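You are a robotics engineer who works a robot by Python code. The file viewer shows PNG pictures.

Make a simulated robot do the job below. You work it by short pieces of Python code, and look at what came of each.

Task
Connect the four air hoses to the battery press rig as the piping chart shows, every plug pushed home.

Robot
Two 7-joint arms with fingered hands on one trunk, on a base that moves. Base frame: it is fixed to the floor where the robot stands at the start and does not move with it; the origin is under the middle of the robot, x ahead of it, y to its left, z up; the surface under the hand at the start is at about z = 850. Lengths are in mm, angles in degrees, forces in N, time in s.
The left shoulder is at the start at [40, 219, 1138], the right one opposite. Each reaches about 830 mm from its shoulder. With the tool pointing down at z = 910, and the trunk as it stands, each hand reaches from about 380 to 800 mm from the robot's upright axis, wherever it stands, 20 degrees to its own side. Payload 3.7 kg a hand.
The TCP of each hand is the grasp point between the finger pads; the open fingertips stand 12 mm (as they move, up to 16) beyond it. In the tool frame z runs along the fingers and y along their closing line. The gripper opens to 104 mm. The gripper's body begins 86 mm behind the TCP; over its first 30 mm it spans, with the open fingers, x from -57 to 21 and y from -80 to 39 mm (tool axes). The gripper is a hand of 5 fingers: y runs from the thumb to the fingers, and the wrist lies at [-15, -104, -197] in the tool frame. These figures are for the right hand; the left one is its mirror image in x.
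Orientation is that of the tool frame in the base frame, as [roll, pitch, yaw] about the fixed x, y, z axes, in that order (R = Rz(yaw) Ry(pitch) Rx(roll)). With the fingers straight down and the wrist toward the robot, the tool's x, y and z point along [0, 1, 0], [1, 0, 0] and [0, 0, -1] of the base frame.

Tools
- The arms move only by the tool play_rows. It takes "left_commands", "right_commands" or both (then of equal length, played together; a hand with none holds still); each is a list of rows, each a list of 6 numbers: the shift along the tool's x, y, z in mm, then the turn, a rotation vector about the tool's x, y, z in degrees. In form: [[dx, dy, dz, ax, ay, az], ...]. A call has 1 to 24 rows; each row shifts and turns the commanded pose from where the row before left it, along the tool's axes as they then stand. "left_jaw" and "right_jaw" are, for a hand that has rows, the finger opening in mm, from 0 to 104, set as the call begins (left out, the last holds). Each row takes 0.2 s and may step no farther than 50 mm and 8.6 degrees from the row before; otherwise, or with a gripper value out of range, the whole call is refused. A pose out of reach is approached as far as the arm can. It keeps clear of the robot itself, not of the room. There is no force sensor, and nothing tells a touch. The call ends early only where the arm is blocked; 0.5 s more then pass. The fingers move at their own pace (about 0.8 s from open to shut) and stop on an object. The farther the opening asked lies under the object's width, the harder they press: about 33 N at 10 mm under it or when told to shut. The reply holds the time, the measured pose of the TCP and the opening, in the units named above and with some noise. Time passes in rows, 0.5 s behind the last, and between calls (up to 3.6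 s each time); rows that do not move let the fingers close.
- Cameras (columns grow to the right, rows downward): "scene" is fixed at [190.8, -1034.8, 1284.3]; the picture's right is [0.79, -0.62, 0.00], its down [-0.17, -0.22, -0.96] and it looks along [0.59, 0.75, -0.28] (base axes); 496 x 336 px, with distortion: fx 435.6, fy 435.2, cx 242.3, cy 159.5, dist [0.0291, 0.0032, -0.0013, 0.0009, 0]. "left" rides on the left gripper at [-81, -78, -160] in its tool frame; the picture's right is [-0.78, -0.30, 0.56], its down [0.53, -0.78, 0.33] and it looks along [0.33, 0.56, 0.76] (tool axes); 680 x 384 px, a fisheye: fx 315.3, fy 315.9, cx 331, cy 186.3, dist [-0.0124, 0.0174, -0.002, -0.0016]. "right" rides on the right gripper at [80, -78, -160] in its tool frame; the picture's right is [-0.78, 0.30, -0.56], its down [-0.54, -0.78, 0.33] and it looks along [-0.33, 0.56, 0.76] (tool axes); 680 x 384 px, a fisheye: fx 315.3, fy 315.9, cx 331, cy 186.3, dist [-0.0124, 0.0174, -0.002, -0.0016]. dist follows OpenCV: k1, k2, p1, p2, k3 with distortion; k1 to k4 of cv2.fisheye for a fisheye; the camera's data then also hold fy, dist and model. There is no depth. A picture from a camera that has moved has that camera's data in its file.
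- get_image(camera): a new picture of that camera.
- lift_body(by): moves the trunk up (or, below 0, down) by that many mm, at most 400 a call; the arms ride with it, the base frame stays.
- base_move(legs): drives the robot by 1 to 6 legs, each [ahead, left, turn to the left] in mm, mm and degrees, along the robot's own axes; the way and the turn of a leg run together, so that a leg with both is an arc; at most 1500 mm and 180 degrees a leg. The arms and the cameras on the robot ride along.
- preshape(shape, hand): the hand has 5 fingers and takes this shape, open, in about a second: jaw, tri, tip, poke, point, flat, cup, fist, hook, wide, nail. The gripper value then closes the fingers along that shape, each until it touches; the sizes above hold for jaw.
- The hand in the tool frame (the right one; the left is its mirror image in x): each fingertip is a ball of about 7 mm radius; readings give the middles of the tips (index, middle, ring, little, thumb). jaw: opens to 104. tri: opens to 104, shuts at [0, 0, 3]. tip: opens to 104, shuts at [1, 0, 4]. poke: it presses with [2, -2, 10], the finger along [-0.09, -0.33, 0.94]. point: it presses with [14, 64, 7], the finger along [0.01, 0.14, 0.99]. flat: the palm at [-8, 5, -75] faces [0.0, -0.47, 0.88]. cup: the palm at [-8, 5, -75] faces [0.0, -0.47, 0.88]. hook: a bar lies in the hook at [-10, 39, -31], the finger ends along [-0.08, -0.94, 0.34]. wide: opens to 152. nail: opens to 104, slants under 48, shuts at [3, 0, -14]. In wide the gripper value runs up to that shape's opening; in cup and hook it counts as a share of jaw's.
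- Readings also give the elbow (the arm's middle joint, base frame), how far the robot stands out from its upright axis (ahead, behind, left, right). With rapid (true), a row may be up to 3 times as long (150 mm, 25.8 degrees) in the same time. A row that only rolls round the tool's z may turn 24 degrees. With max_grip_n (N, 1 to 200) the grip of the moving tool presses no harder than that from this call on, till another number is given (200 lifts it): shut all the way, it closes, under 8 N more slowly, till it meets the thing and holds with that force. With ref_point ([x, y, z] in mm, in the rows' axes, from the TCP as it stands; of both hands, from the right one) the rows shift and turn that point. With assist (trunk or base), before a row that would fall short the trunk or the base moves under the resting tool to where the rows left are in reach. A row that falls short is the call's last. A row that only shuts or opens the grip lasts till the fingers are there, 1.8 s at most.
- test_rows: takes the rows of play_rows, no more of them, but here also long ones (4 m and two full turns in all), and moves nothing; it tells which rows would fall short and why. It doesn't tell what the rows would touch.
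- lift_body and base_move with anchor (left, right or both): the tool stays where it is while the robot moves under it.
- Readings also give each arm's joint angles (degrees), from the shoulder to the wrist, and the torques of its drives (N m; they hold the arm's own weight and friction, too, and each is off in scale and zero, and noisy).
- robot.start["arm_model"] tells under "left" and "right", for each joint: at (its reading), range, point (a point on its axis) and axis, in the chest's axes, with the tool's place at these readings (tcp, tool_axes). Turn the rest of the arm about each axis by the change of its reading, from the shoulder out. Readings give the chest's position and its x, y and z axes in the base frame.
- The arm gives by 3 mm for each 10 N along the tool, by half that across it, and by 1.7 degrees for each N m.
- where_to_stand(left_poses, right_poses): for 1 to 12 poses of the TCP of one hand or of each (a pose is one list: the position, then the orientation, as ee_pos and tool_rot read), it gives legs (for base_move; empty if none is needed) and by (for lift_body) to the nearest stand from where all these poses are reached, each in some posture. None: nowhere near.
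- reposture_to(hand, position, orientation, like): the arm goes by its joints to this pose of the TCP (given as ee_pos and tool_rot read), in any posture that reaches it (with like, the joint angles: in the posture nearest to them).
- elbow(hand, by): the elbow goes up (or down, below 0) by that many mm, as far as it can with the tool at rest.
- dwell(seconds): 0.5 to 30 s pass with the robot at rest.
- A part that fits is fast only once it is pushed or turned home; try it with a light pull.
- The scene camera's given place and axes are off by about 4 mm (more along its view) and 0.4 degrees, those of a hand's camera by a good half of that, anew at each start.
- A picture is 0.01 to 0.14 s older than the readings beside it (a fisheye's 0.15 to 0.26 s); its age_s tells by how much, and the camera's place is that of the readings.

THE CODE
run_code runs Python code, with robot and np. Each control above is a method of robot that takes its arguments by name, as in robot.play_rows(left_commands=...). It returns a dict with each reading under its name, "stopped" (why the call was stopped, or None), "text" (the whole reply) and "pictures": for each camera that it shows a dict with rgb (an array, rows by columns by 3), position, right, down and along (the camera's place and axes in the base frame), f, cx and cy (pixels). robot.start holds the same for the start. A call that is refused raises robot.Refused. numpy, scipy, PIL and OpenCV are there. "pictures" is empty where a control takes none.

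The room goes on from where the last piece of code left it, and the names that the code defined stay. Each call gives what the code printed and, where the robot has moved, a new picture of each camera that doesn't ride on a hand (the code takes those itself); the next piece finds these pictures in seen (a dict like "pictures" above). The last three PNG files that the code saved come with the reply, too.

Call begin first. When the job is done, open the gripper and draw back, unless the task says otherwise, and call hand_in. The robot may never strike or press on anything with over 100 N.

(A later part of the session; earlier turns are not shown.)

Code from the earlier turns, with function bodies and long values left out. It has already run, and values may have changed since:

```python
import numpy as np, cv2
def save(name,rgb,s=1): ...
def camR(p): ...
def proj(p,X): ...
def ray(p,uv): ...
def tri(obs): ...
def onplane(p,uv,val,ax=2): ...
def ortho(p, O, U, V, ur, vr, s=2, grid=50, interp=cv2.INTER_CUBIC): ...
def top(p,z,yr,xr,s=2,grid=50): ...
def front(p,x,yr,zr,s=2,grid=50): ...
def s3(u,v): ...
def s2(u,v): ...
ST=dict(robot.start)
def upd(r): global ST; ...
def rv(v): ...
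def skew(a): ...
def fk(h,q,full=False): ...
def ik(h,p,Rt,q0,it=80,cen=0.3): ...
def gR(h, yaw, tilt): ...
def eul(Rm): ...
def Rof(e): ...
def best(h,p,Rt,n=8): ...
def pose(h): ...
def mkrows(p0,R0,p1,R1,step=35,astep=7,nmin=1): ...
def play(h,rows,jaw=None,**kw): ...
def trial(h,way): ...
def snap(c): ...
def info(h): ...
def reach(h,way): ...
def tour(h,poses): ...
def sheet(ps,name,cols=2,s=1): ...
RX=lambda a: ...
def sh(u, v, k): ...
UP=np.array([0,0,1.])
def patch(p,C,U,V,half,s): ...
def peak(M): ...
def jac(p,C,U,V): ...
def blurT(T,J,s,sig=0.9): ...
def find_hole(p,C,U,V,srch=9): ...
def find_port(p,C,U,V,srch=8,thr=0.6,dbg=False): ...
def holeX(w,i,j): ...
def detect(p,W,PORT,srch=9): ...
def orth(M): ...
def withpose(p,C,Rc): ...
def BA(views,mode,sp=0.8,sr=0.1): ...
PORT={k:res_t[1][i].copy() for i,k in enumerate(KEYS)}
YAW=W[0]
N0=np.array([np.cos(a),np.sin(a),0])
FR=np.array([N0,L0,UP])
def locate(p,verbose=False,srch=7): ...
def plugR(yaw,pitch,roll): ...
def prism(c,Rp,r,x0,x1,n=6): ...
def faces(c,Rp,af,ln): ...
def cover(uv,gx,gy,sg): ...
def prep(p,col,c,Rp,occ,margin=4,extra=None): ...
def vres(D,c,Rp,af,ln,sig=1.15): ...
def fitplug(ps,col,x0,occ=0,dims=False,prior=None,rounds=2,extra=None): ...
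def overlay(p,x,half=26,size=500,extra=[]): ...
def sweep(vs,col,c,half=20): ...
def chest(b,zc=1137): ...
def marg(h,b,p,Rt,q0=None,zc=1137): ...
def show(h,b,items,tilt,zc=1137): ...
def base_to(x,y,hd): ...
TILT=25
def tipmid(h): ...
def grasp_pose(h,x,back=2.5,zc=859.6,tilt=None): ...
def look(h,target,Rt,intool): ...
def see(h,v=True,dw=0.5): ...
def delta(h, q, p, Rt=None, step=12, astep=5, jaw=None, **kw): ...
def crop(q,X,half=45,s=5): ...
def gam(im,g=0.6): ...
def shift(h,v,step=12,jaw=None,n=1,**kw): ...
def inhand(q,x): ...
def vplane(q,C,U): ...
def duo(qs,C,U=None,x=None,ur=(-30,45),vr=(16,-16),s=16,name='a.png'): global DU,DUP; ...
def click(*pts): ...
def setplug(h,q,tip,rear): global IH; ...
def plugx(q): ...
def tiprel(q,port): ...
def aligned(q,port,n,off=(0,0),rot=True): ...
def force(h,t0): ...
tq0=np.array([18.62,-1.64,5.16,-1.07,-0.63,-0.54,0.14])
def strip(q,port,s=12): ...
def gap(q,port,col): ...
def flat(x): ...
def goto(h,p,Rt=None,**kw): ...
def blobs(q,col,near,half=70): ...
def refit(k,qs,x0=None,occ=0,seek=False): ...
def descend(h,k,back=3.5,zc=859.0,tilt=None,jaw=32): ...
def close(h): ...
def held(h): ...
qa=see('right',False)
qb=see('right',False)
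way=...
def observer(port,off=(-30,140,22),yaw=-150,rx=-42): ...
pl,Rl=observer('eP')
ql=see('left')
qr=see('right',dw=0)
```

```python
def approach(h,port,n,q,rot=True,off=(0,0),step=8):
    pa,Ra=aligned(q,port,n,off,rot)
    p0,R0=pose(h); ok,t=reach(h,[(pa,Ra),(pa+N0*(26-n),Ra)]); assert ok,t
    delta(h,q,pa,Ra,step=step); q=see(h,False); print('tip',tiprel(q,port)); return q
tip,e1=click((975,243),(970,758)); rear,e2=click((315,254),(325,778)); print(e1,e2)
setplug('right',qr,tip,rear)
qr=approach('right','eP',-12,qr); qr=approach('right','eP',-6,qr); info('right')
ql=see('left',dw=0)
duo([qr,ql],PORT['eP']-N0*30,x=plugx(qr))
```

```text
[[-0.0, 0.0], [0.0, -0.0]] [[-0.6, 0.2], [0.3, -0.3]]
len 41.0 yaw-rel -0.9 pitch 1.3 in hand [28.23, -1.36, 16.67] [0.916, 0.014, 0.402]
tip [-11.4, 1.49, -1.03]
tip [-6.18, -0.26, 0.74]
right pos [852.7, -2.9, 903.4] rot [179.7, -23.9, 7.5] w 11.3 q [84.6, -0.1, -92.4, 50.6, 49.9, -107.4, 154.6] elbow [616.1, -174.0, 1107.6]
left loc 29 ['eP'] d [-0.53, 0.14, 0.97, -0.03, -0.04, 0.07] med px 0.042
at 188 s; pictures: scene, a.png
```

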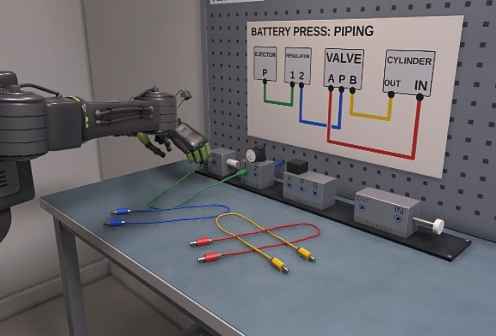

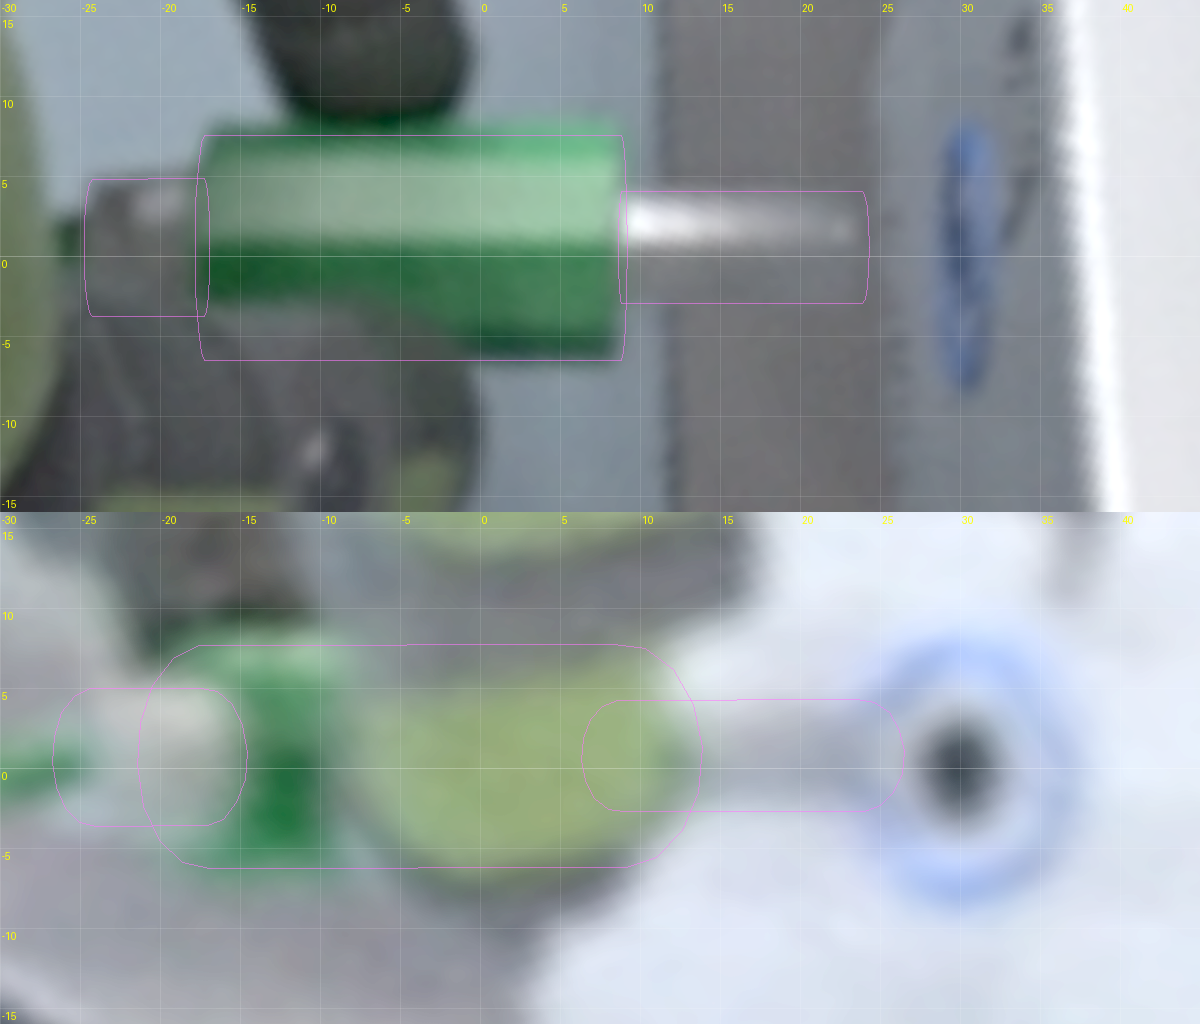

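```python
def tq(h): return np.array(ST[h+'_joint torques'])
def enter(h,port,col,q):
    global tq0
    q=approach(h,port,-2.5,q,rot=False,step=3)
    t=tiprel(q,port)
    if np.hypot(t[1],t[2])>0.6:
        shift(h,FR.T@np.array([0.8,-0.7*t[1],-0.7*t[2]]),step=3); q=see(h,False); print('tip',tiprel(q,port))
    tq0=tq(h); ims=[strip(q,port)]
    for d in (5,5):
        t=tiprel(q,port); shift(h,FR.T@np.array([d,-0.5*t[1],-0.5*t[2]]),step=2); q=see(h,False); F=force(h,tq0); g=gap(q,port,col); t=tiprel(q,port)
        print('tip',t,'F',F,'gap',g,'w',ST[h+'_grip_width'],ST[h+'_fingertips'][0],ST[h+'_fingertips'][4]); ims.append(strip(q,port))
        if g-(15-t[0])>2.2: print('not entering'); break
    sheet(ims,'a.png',2); return q
qr=enter('right','eP','green',qr)
```

```text
tip [-2.56, 0.01, 0.16]
tip [2.27, 0.01, -0.33] F [0.5, -0.6, -0.5] gap 13.0 w 11.3 [0.6, 10.5, 4.1] [1.5, -14.3, 1.9]
tip [6.14, -0.27, 0.55] F [3.3, 0.7, 0.2] gap 9.75 w 11.0 [1.0, 9.8, 3.2] [0.0, -14.3, 2.6]
at 192 s; pictures: scene, a.png
```

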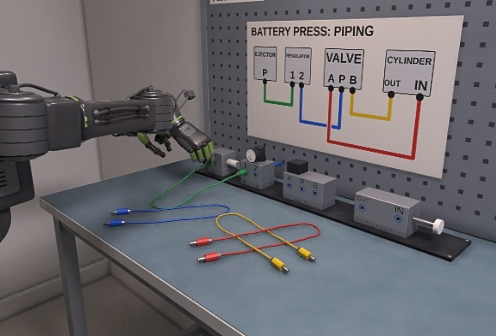

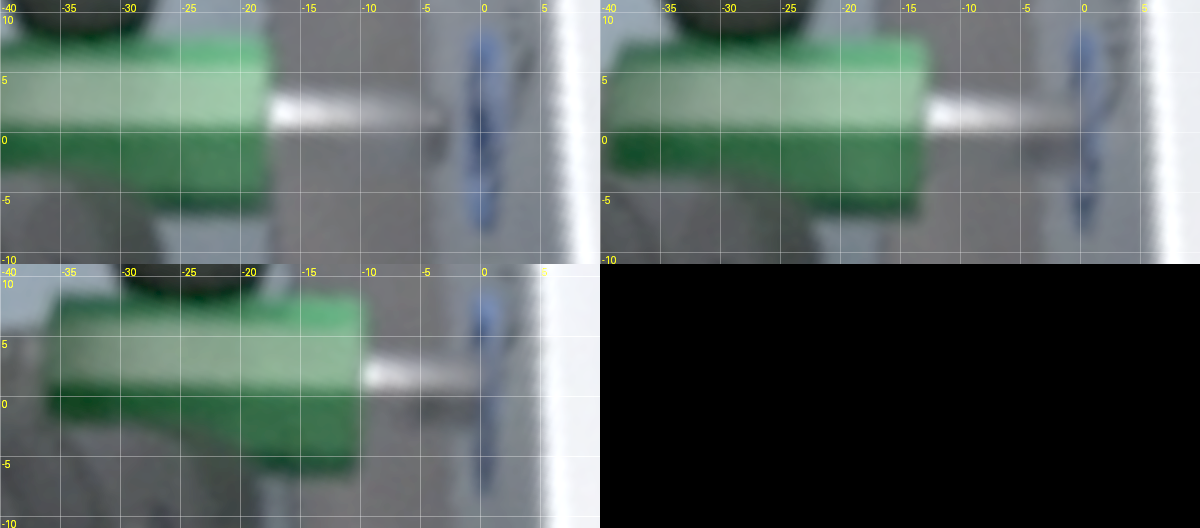

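```python
def home(h,port,col,q,grip=26,nmax=8):
    ims=[]; g=gap(q,port,col); done=0
    for i in range(nmax):
        t=tiprel(q,port); d=4 if g>7 else 2.5
        shift(h,FR.T@np.array([d if not done else 1.5,np.clip(-0.4*t[1],-.5,.5),np.clip(-0.4*t[2],-.5,.5)]),step=1.3,max_grip_n=(16 if g>7 else grip)); q=see(h,False); F=force(h,tq0); g=gap(q,port,col); t=tiprel(q,port)
        f=ST[h+'_fingertips']
        print('tip',t,'F',F,'gap',g,'w',ST[h+'_grip_width'],f[0],f[4]); ims.append(strip(q,port))
        if done: break
        if g<0.6: done=1
        if F[0]>28 or abs(f[0][0]-f[4][0])>6 or t[0]>24: print('halt'); break
    sheet(ims,'a.png',2); return q
qr=home('right','eP','green',qr)
```

```text
tip [10.76, 0.9, 0.56] F [2.7, -0.8, -0.4] gap 8.0 w 10.7 [0.7, 9.7, 2.9] [1.1, -13.7, 2.7]
tip [12.92, 0.06, -0.2] F [6.3, -1.4, -1.8] gap 6.5 w 9.6 [0.7, 9.7, 2.9] [0.4, -14.0, 3.5]
tip [14.9, 0.68, 1.09] F [10.7, -1.0, -4.1] gap 5.0 w 8.1 [0.7, 8.1, 3.2] [2.2, -11.0, 2.2]
tip [16.09, 0.63, 1.31] F [14.8, -0.0, -4.7] gap 4.75 w 8.2 [0.7, 8.1, 3.2] [0.6, -10.7, 2.3]
tip [16.9, 0.82, 1.37] F [17.5, 0.5, -7.0] gap 4.5 w 8.2 [0.7, 8.1, 3.2] [0.6, -10.7, 2.3]
tip [22.25, 0.36, 4.8] F [9.3, -1.9, -11.4] gap 4.0 w 9.6 [2.0, 5.6, 1.8] [-3.6, -11.9, 1.9]
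tip [25.14, 0.26, 4.53] F [10.3, -1.4, -13.1] gap 4.25 w 9.3 [2.0, 5.6, 1.8] [-1.5, -12.2, 1.9]
halt
at 201 s; pictures: scene, a.png
```

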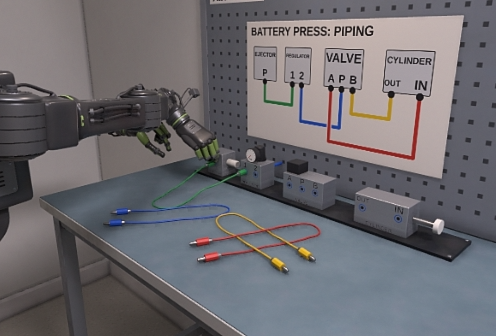

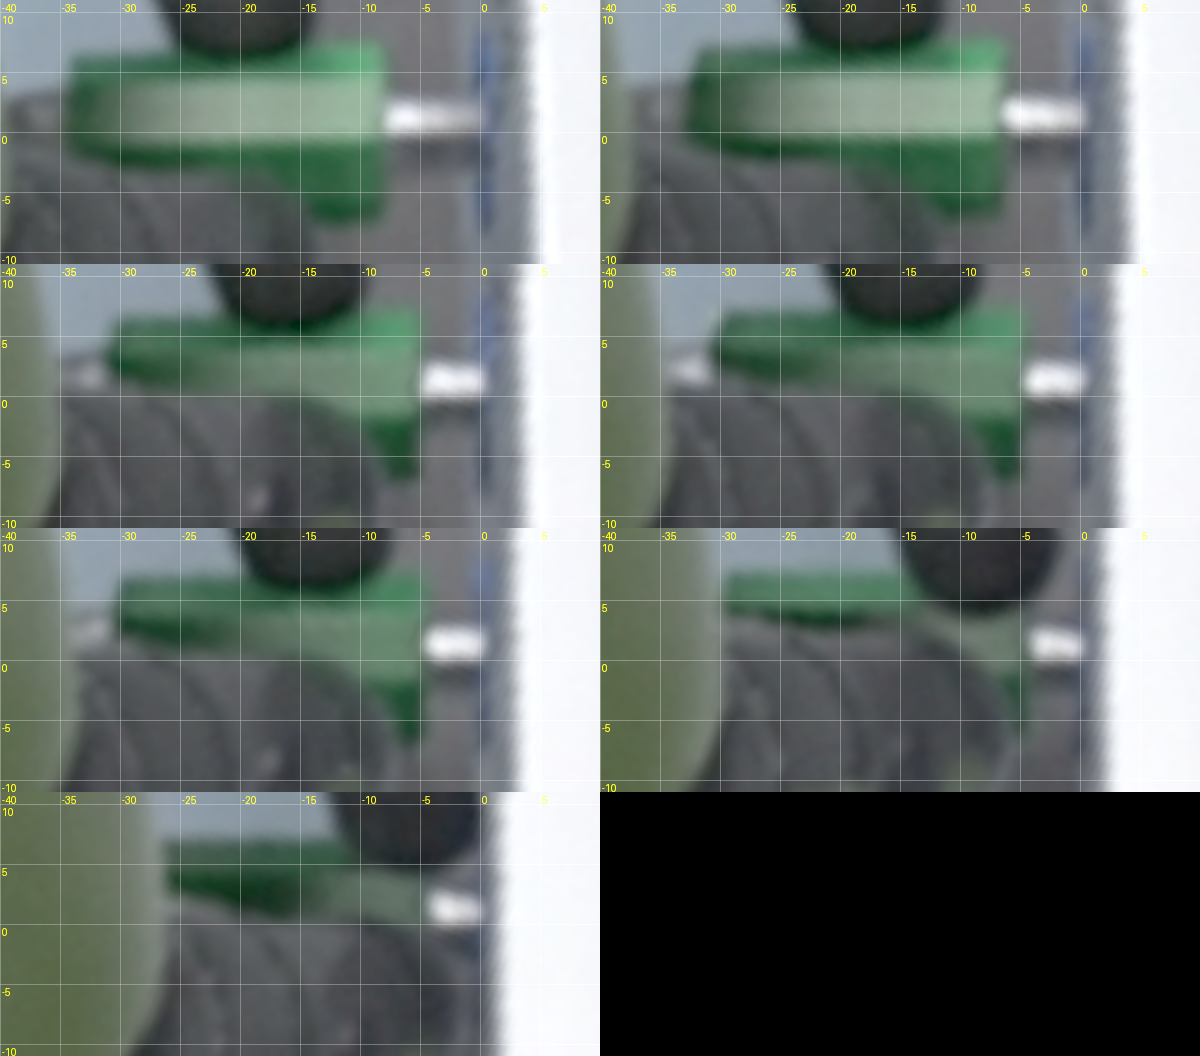

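```python
play('right',mkrows(*pose('right'),pose('right')[0]-N0*4+UP*1,pose('right')[1],2,5,3),jaw=26)
shift('right',-N0*6,step=3)
qr=see('right'); ql=see('left',dw=0); print(tiprel(qr,'eP'),gap(qr,'eP','green'),ST['right_fingertips'],FR@(qr['tcp']+qr['R']@tipmid('right')-PORT['eP']))
duo([qr,ql],PORT['eP']-N0*30)
```

```text
right loc 15 [] d [0.87, -0.74, 0.12, -0.18, 0.06, -0.03] med px 0.021
left loc 27 [] d [-0.94, -0.52, 0.93, -0.04, -0.05, -0.0] med px 0.043
[18.75, -1.15, -1.24] 4.25 [[0.4, 19.5, 4.0], [-8.0, -3.7, -47.1], [-24.9, -6.6, -54.8], [-36.7, -8.1, -62.1], [0.6, -21.4, 3.0]] [-11.9  -2.   -0.2]
at 204 s; pictures: scene, a.png
```

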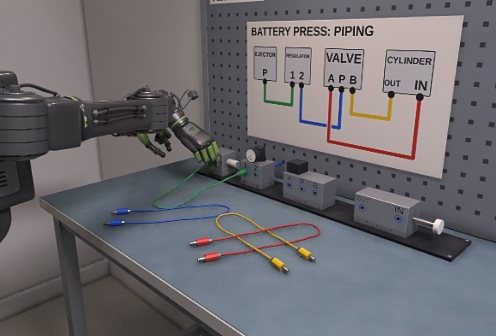

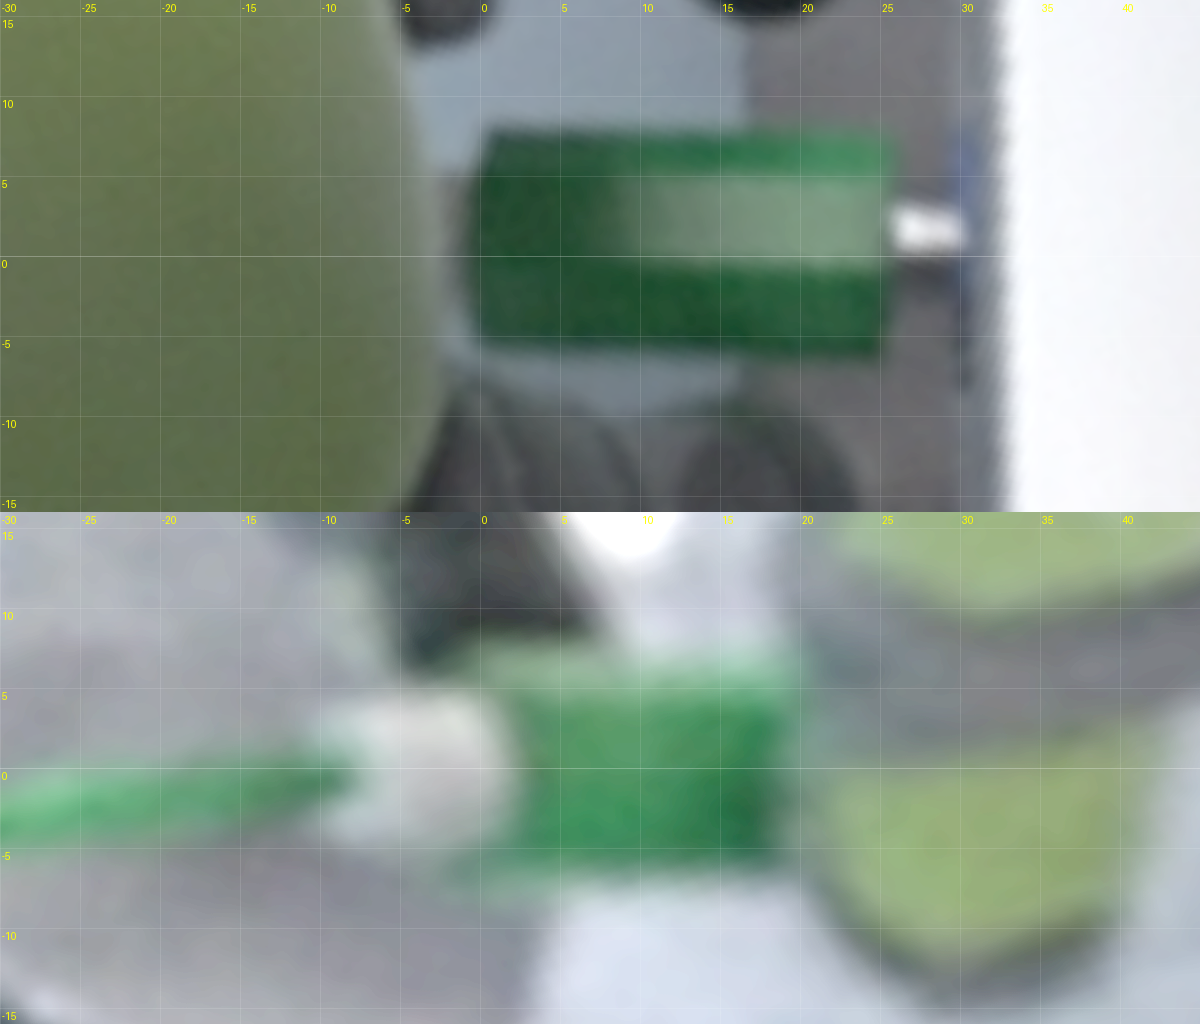

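```python
def midrel(h,q,port): return FR@(q['tcp']+q['R']@np.array([0.4,-1.0,3.4])-PORT[port])
def place(h,q,port,want,n=2):
    for i in range(n):
        e=np.array(want)-midrel(h,q,port)
        if i and np.linalg.norm(e)<0.6: break
        shift(h,FR.T@e,step=6); q=see(h,False)
    print('mid',midrel(h,q,port)); return q
qr=place('right',qr,'eP',[-35.5,-0.5,-0.8],3)
tq0=tq('right')
play('right',[[0]*6]*3,jaw=0,max_grip_n=12); qr=see('right',False); ql=see('left',False,dw=0)
print(ST['right_grip_width'],ST['right_fingertips'],midrel('right',qr,'eP'),gap(qr,'eP','green'),force('right',tq0))
duo([qr,ql],PORT['eP']-N0*35)
```

```text
mid [-35.7  -0.9  -0.7]
2.2 [[1.6, 8.0, 4.6], [-7.8, -3.4, -56.9], [-25.0, -5.3, -63.8], [-36.9, -6.1, -71.3], [0.4, -11.0, 2.8]] [-36.2  -0.8  -0.7] 3.75 [2.5, 0.5, -0.3]
at 210 s; pictures: scene, a.png
```

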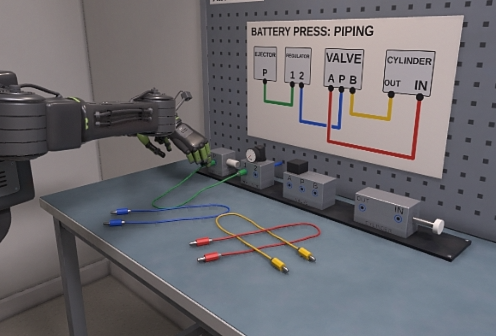

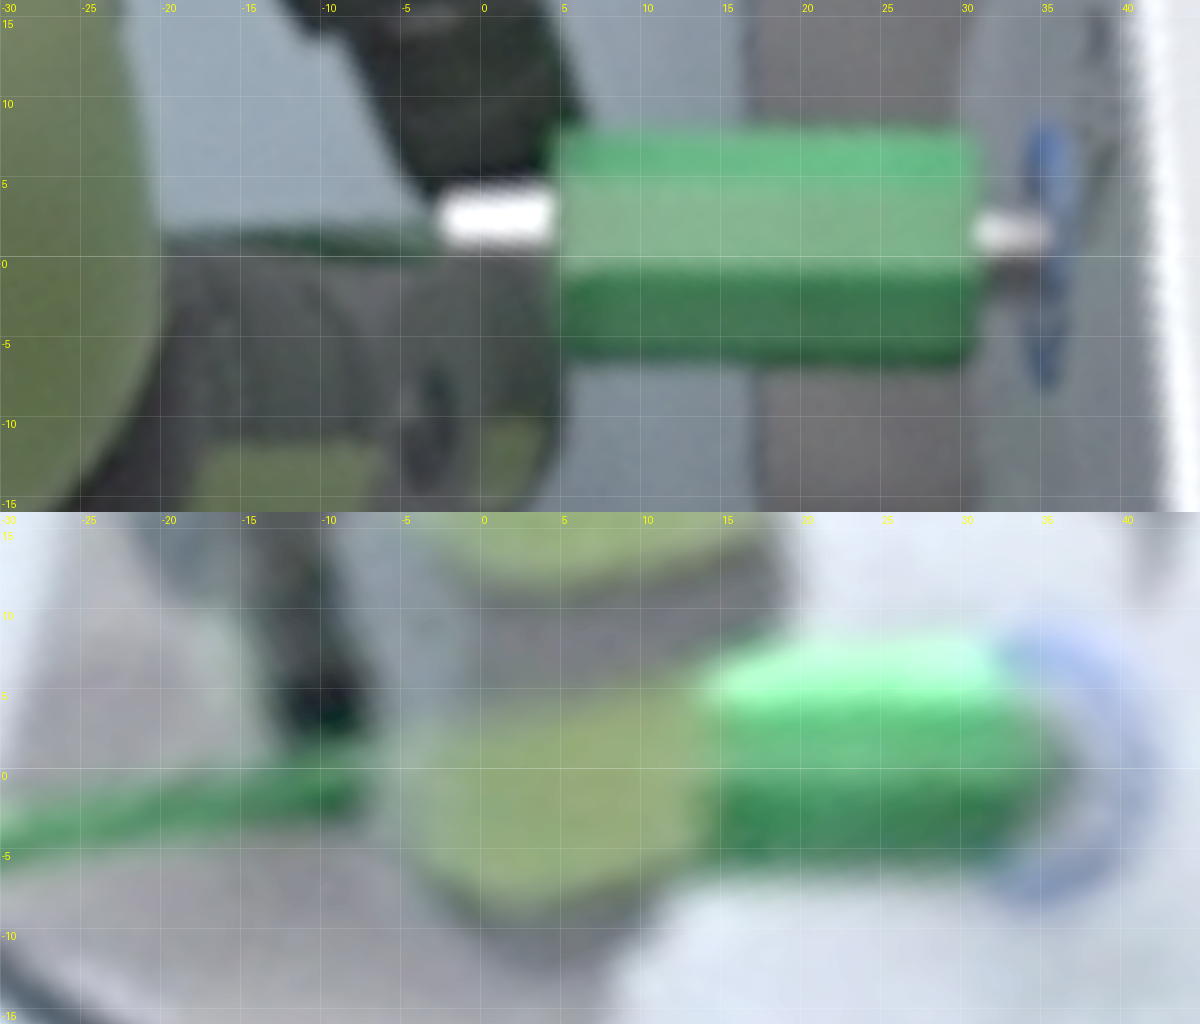

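```python
def push(h,port,col,q,grip=18,steps=(5,3,3,2.5,2.5),Fmax=32):
    ims=[]; done=0
    for d in steps:
        m=midrel(h,q,port)
        shift(h,FR.T@np.array([d if not done else 1.5,np.clip(-0.4*m[1],-.5,.5),np.clip(-0.4*(m[2]+.5),-.7,.7)]),step=2,max_grip_n=grip); q=see(h,False); F=force(h,tq0); g=gap(q,port,col); m=midrel(h,q,port)
        f=ST[h+'_fingertips']
        print('mid',m,'F',F,'gap',g,'w',ST[h+'_grip_width'],f[0],f[4]); ims.append(strip(q,port))
        if done: break
        if g<0.6: done=1
        if F[0]>Fmax or abs(f[0][0]-f[4][0])>7 or abs(m[2])>4: print('halt'); break
    sheet(ims,'a.png',2); return q
qr=push('right','eP','green',qr)
```

```text
mid [-33.4  -0.7  -0.8] F [8.7, 1.0, -1.1] gap 2.0 w 1.2 [1.0, 5.8, 3.8] [-4.1, -9.8, 2.4]
mid [-31.6  -0.9  -0.6] F [13.4, 1.5, -1.4] gap 0.75 w 0.8 [1.0, 5.8, 3.8] [-4.4, -8.7, 2.2]
mid [-30.   -0.   -0.5] F [15.8, 2.2, -2.2] gap -0.5 w 0.7 [1.0, 5.8, 3.8] [-4.4, -8.7, 2.2]
mid [-29.6   0.1  -0.6] F [19.6, 2.7, -3.1] gap -0.5 w 0.7 [1.0, 5.8, 3.8] [-4.4, -8.7, 2.2]
at 215 s; pictures: scene, a.png
```

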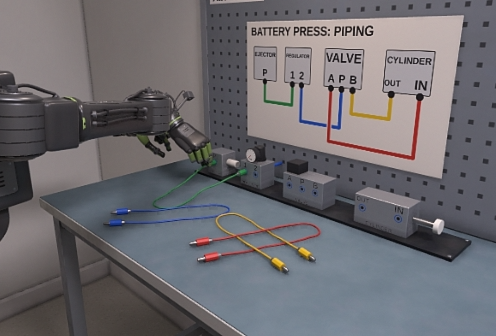

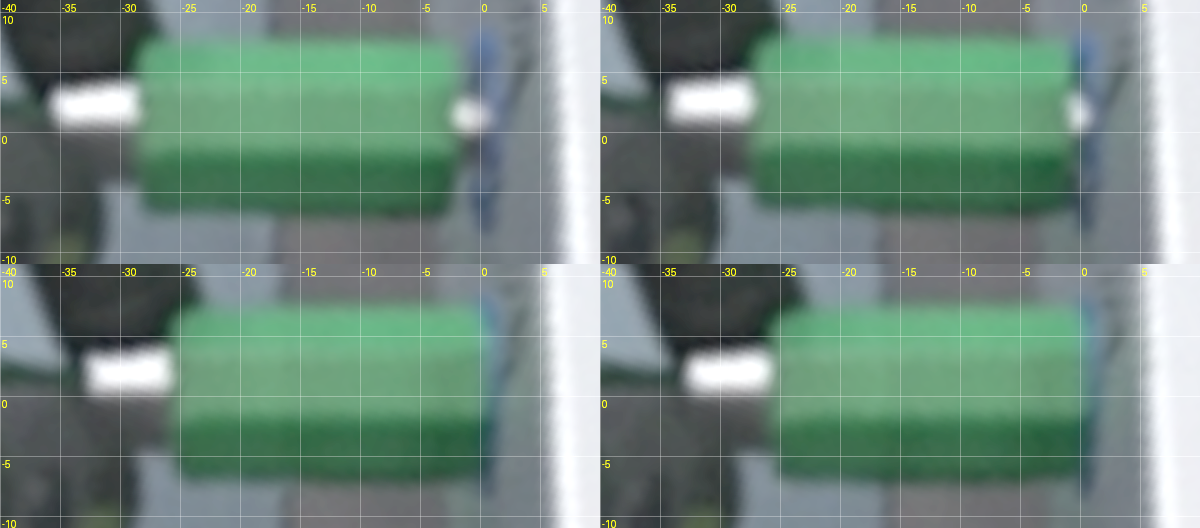

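```python
def pulltest(h,port,col,q,unload=7,jaw=24):
    global tq0
    shift(h,-N0*unload,step=3); play(h,[[0]*6]*3,jaw=jaw); q=see(h,False)
    q=place(h,q,port,[-15,0,-0.8]); tq0=tq(h); g0=gap(q,port,col); ims=[strip(q,port)]
    play(h,[[0]*6]*3,jaw=0,max_grip_n=14)
    shift(h,-N0*3.5,step=2); q=see(h,False); print('pull: gap',g0,'->',gap(q,port,col),'F',force(h,tq0),midrel(h,q,port),ST[h+'_grip_width']); ims.append(strip(q,port))
    shift(h,N0*3,step=2); play(h,[[0]*6]*3,jaw=jaw)
    shift(h,-N0*8+UP*35,step=10); q=see(h,False); print('final gap',gap(q,port,col)); ims.append(strip(q,port))
    sheet(ims,'a.png',2); return q
qr=pulltest('right','eP','green',qr)
```

```text
mid [-14.5   0.   -1.4]
pull: gap -0.0 -> -0.0 F [-6.1, -1.4, 1.2] [-15.3   0.3  -1. ] 9.8
final gap -0.0
at 227 s; pictures: scene, a.png
```

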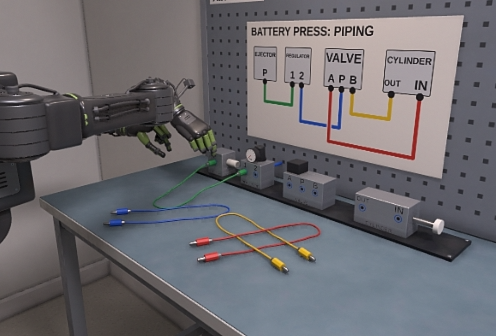

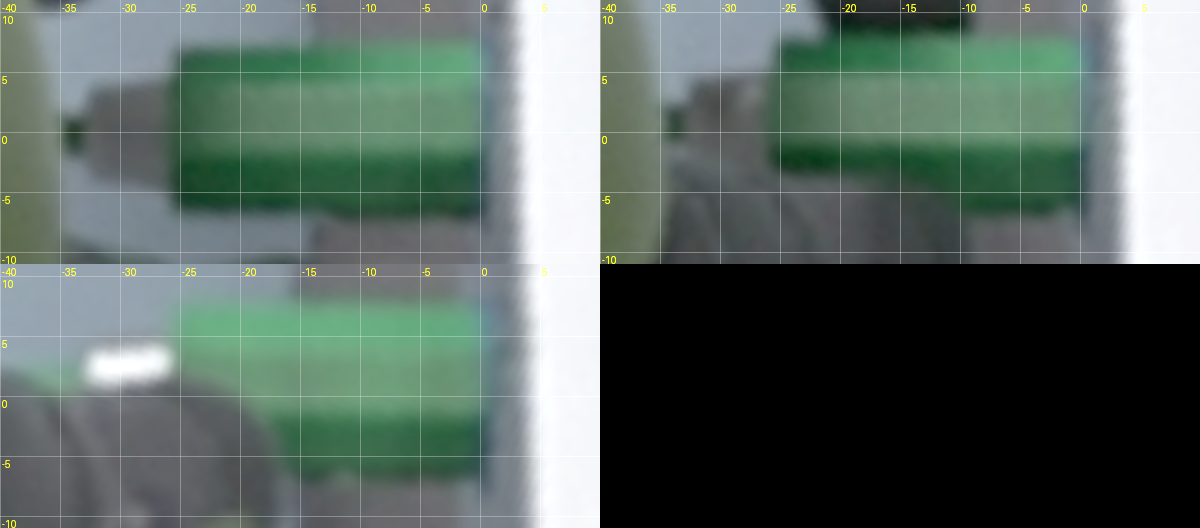

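```python
goto('left',[700,280,1000],Rl); goto('left',[600,280,1080],gR('left',-110,0))
goto('right',[780,-60,1000],gR('right',45,20))
goto('right',[680,-130,1020],gR('right',115,10))
base_to(195,-100,6)
goto('right',[640,-170,1000],gR('right',130,10)); info('right'); info('left')
qr=see('right'); save('b.png',qr['rgb'],1.5); top(qr,856,(100,-400),(900,450),2).save('c.png')
x=refit('b1',[qr],seek=True); x=refit('b2',[qr],seek=True)
```

```text
base [196.3, -100.9, 5.9] None [529.0, 362.0, 566.0, 557.0]
right pos [641.4, -168.1, 1000.8] rot [-179.7, -10.0, 130.1] w 24.1 q [97.8, 54.8, -87.2, 119.8, 85.5, -59.8, 37.4] elbow [477.4, -542.2, 1161.7]
left pos [642.7, 183.6, 1077.8] rot [179.9, -0.3, 58.7] w 14.4 q [96.3, 63.0, -70.3, 106.9, 94.6, -76.6, 8.8] elbow [341.7, 409.4, 1160.1]
right loc 24 [] d [-0.59, -0.33, 0.58, 0.04, -0.07, 0.01] med px 0.032
blob [557.9 -81.  858.3 154.4   0.   13.2]
b1 [559.  -81.1 858.3 153.8  -2.   -4.3] 0.6
blob [ 519.9 -132.9  858.3  150.3    0.    24. ]
b2 [ 521.  -133.3  858.3  149.3   -0.1    8.8] 0.64
at 240 s; pictures: scene, b.png, c.png
```

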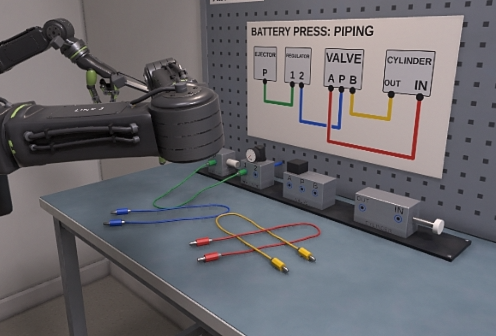

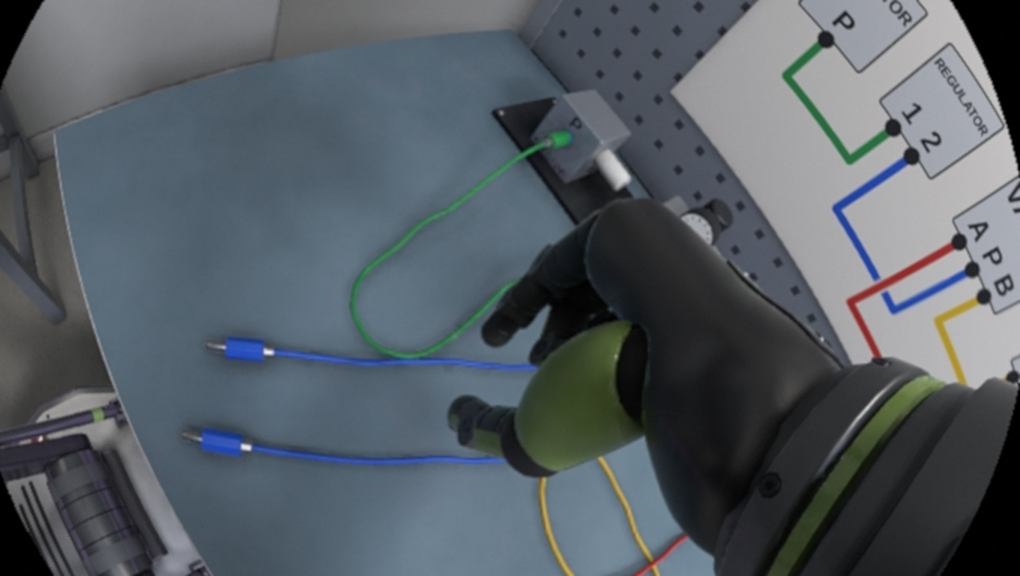

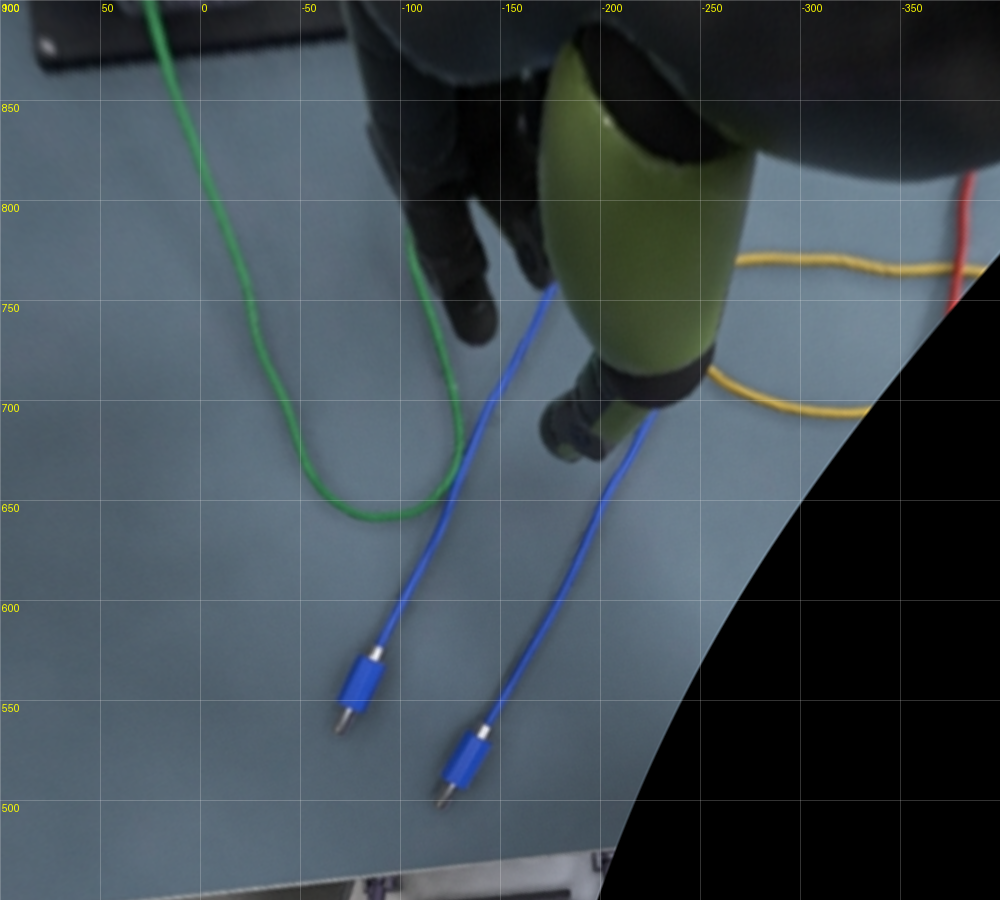

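```python
goto('right',[670,-330,960],gR('right',150,15)); info('right')
qr=see('right'); x=refit('r1',[qr],seek=True)
qr=descend('right','r1',back=2.5,zc=858.7)
im0=gam(overlay(qr,x,size=780))
sheet([im0],'a.png',1)
```

```text
right pos [672.7, -328.8, 958.4] rot [179.8, -14.9, 150.4] w 24.1 q [86.2, 69.2, -82.7, 95.3, 119.6, -67.4, -28.8] elbow [416.5, -588.9, 1126.1]
right loc 20 ['2'] d [-0.88, -0.67, -0.33, 0.15, -0.02, -0.01] med px 0.028
blob [ 624.4 -336.9  858.3  161.6    0.    -0.5]
r1 [ 624.4 -336.7  858.3  161.2   -0.6    3. ] 0.61
right loc 7 ['2', 'A', 'P'] d [-0.9, 0.34, 0.04, 0.16, -0.02, -0.01] med px 0.032
[-0.1  0.6  7.2]
[-0.3 -0.3  2.4]
[ 0.3 -0.7  0.4]
right pos [630.6, -337.7, 863.4] rot [-179.9, -24.9, 161.2] w 30.7 q [71.6, 66.6, -83.9, 88.1, 127.3, -70.1, -47.6] elbow [419.8, -585.3, 1095.2]
at 248 s; pictures: scene, a.png
```

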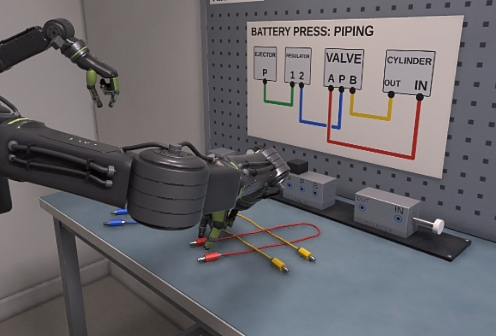

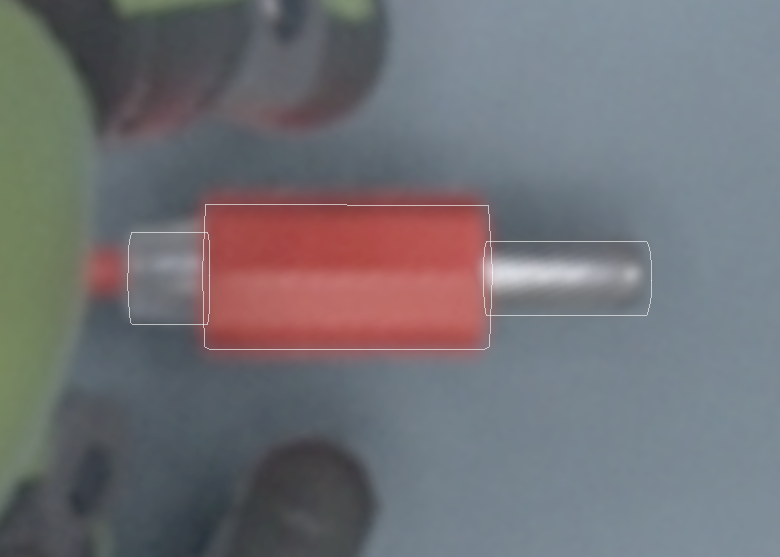

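```python
def pinch(h,lift=35):
    play(h,[[0]*6]*3,jaw=0,max_grip_n=10); held(h)
    shift(h,[0,0,lift],step=8,max_grip_n=12); held(h)
pinch('right')
way=[([670,-270,940],gR('right',135,TILT)),([750,-200,945],gR('right',100,TILT)),([820,-200,940],gR('right',65,TILT)),([835,-250,925],gR('right',30,TILT)),(PORT['A']-N0*65+[0,0,5],gR('right',YAW,TILT))]
print(reach('right',way))
for w in way:
    goto('right',*w,step=15); held('right')
info('right')
qr=see('right'); save('b.png',qr['rgb'],1.5)
```

```text
w 10.2 [1.0, 9.5, 4.1] [-0.1, -14.9, 2.6]
w 9.6 [1.0, 9.5, 4.1] [0.0, -13.9, 3.3]
(True, 'every row is in reach')
w 9.6 [1.0, 9.5, 4.1] [0.0, -13.9, 3.3]
w 9.8 [0.7, 11.4, 4.2] [1.3, -13.2, 2.8]
w 10.9 [1.0, 10.5, 3.6] [1.3, -13.2, 2.8]
w 10.9 [1.0, 10.5, 3.6] [1.3, -13.2, 2.8]
w 10.9 [1.0, 10.5, 3.6] [1.3, -13.2, 2.8]
right pos [861.6, -292.6, 906.5] rot [180.0, -24.8, 6.8] w 10.9 q [81.4, 28.2, -87.9, 74.1, 41.2, -98.0, 141.9] elbow [555.6, -417.1, 1102.0]
right loc 12 ['A', 'P', 'B'] d [0.42, -0.66, -0.5, -0.09, 0.12, -0.07] med px 0.028
at 261 s; pictures: scene, b.png
```

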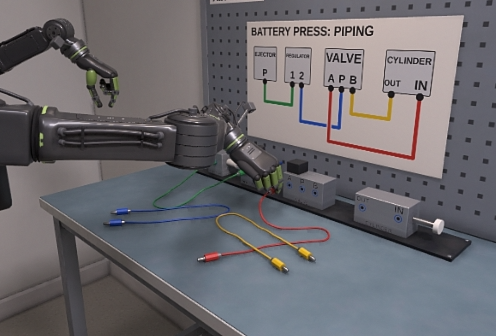

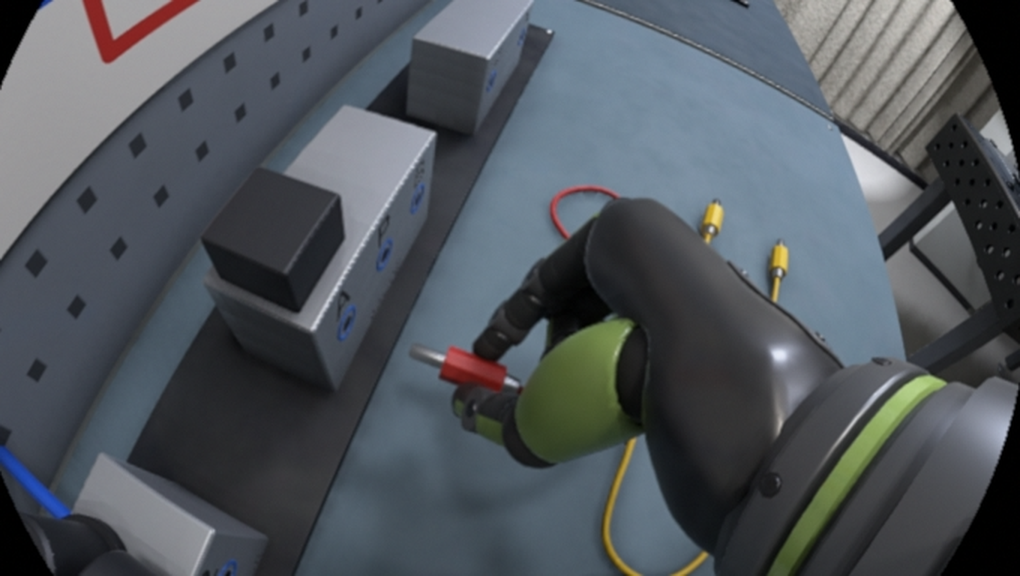

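```python
pl,Rl=observer('A',(-35,140,30)); print(pl,reach('left',[([720,0,990],Rl),(pl,Rl)]))
goto('left',[720,0,990],Rl); goto('left',pl,Rl,step=20); info('left')
ql=see('left'); qr=see('right',dw=0); save('b.png',ql['rgb'],1.5)
duo([qr,ql],qr['tcp']+qr['R']@[0,-2,4])
```

```text
[ 828.5 -154.5  929. ] (True, 'every row is in reach')
left pos [828.6, -151.0, 930.9] rot [138.2, -0.2, 30.2] w 14.4 q [60.7, 11.4, -59.0, 62.8, 107.9, -29.6, -56.0] elbow [486.6, 197.7, 993.4]
left loc 2 ['A', 'P'] d [0.37, -0.35, 1.38, 0.04, 0.06, 0.0] med px 0.06
right loc 11 ['A', 'P', 'B'] d [1.49, -1.16, -0.17, -0.1, 0.03, -0.02] med px 0.033
at 268 s; pictures: scene, b.png, a.png
```

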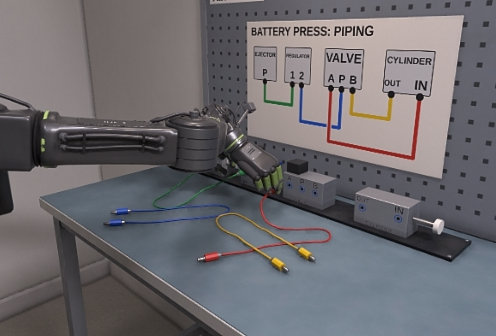

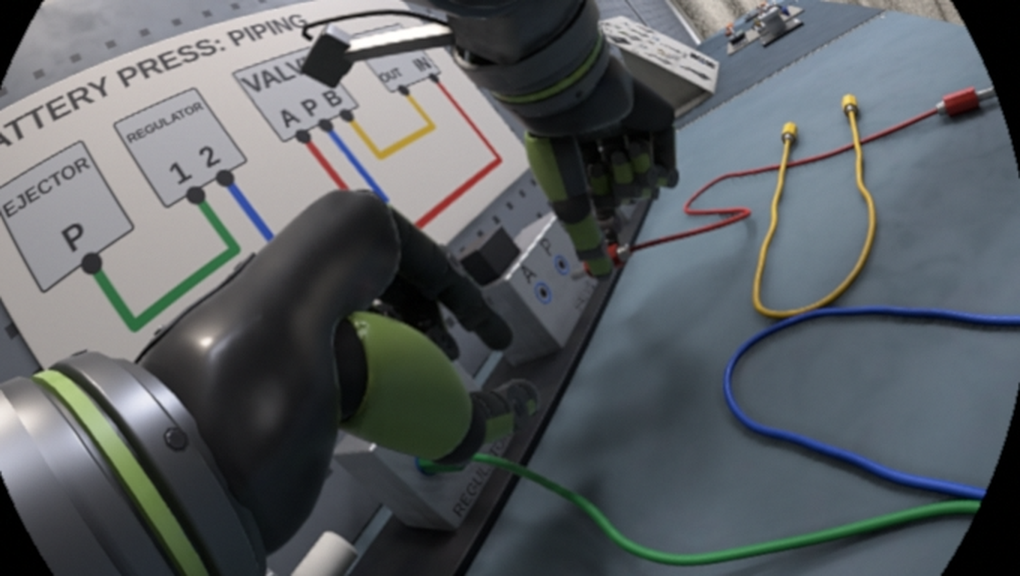

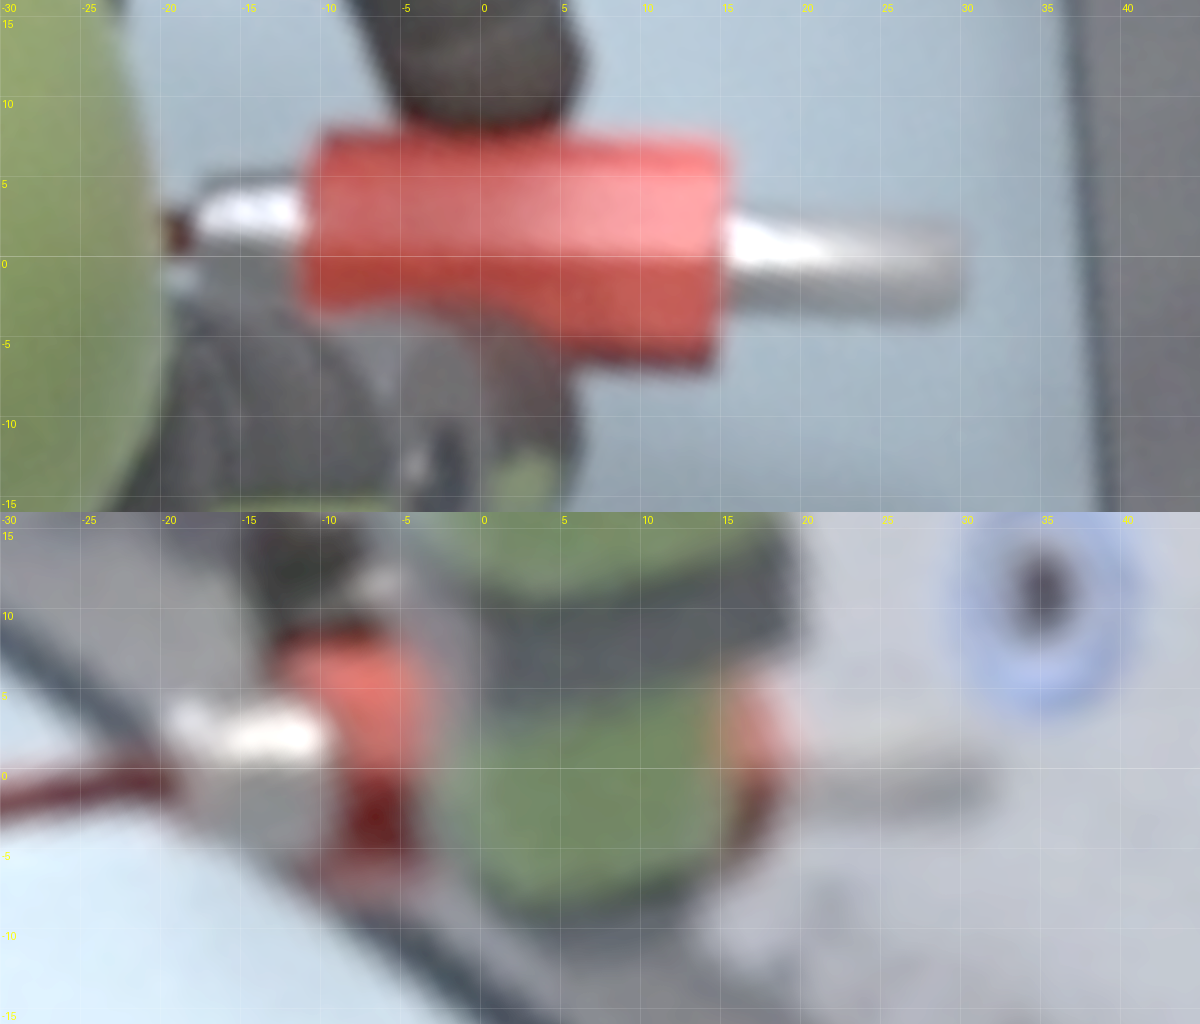

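```python
tip,e1=click((967,268),(965,768)); rear,e2=click((305,244),(320,763)); print(e1,e2)
setplug('right',qr,tip,rear)
qr=approach('right','A',-12,qr); qr=approach('right','A',-7,qr); info('right')
ql=see('left',dw=0)
duo([qr,ql],PORT['A']-N0*30,x=plugx(qr))
```

```text
[[0.4, -0.1], [-0.2, 0.2]] [[-0.8, 0.3], [0.3, -0.4]]
len 40.7 yaw-rel 1.3 pitch -0.5 in hand [27.47, -2.49, 16.46] [0.905, -0.016, 0.425]
tip [-12.37, 0.03, 1.13]
tip [-6.99, -0.49, -0.27]
right pos [885.1, -291.6, 901.5] rot [179.6, -25.4, 5.4] w 10.6 q [82.0, 24.0, -87.4, 65.4, 40.4, -95.9, 139.6] elbow [557.5, -396.7, 1093.5]
left loc 0 ['A'] d [0.06, -0.27, 1.43, -0.02, -0.01, -0.0] med px 0.014
at 271 s; pictures: scene, a.png
```

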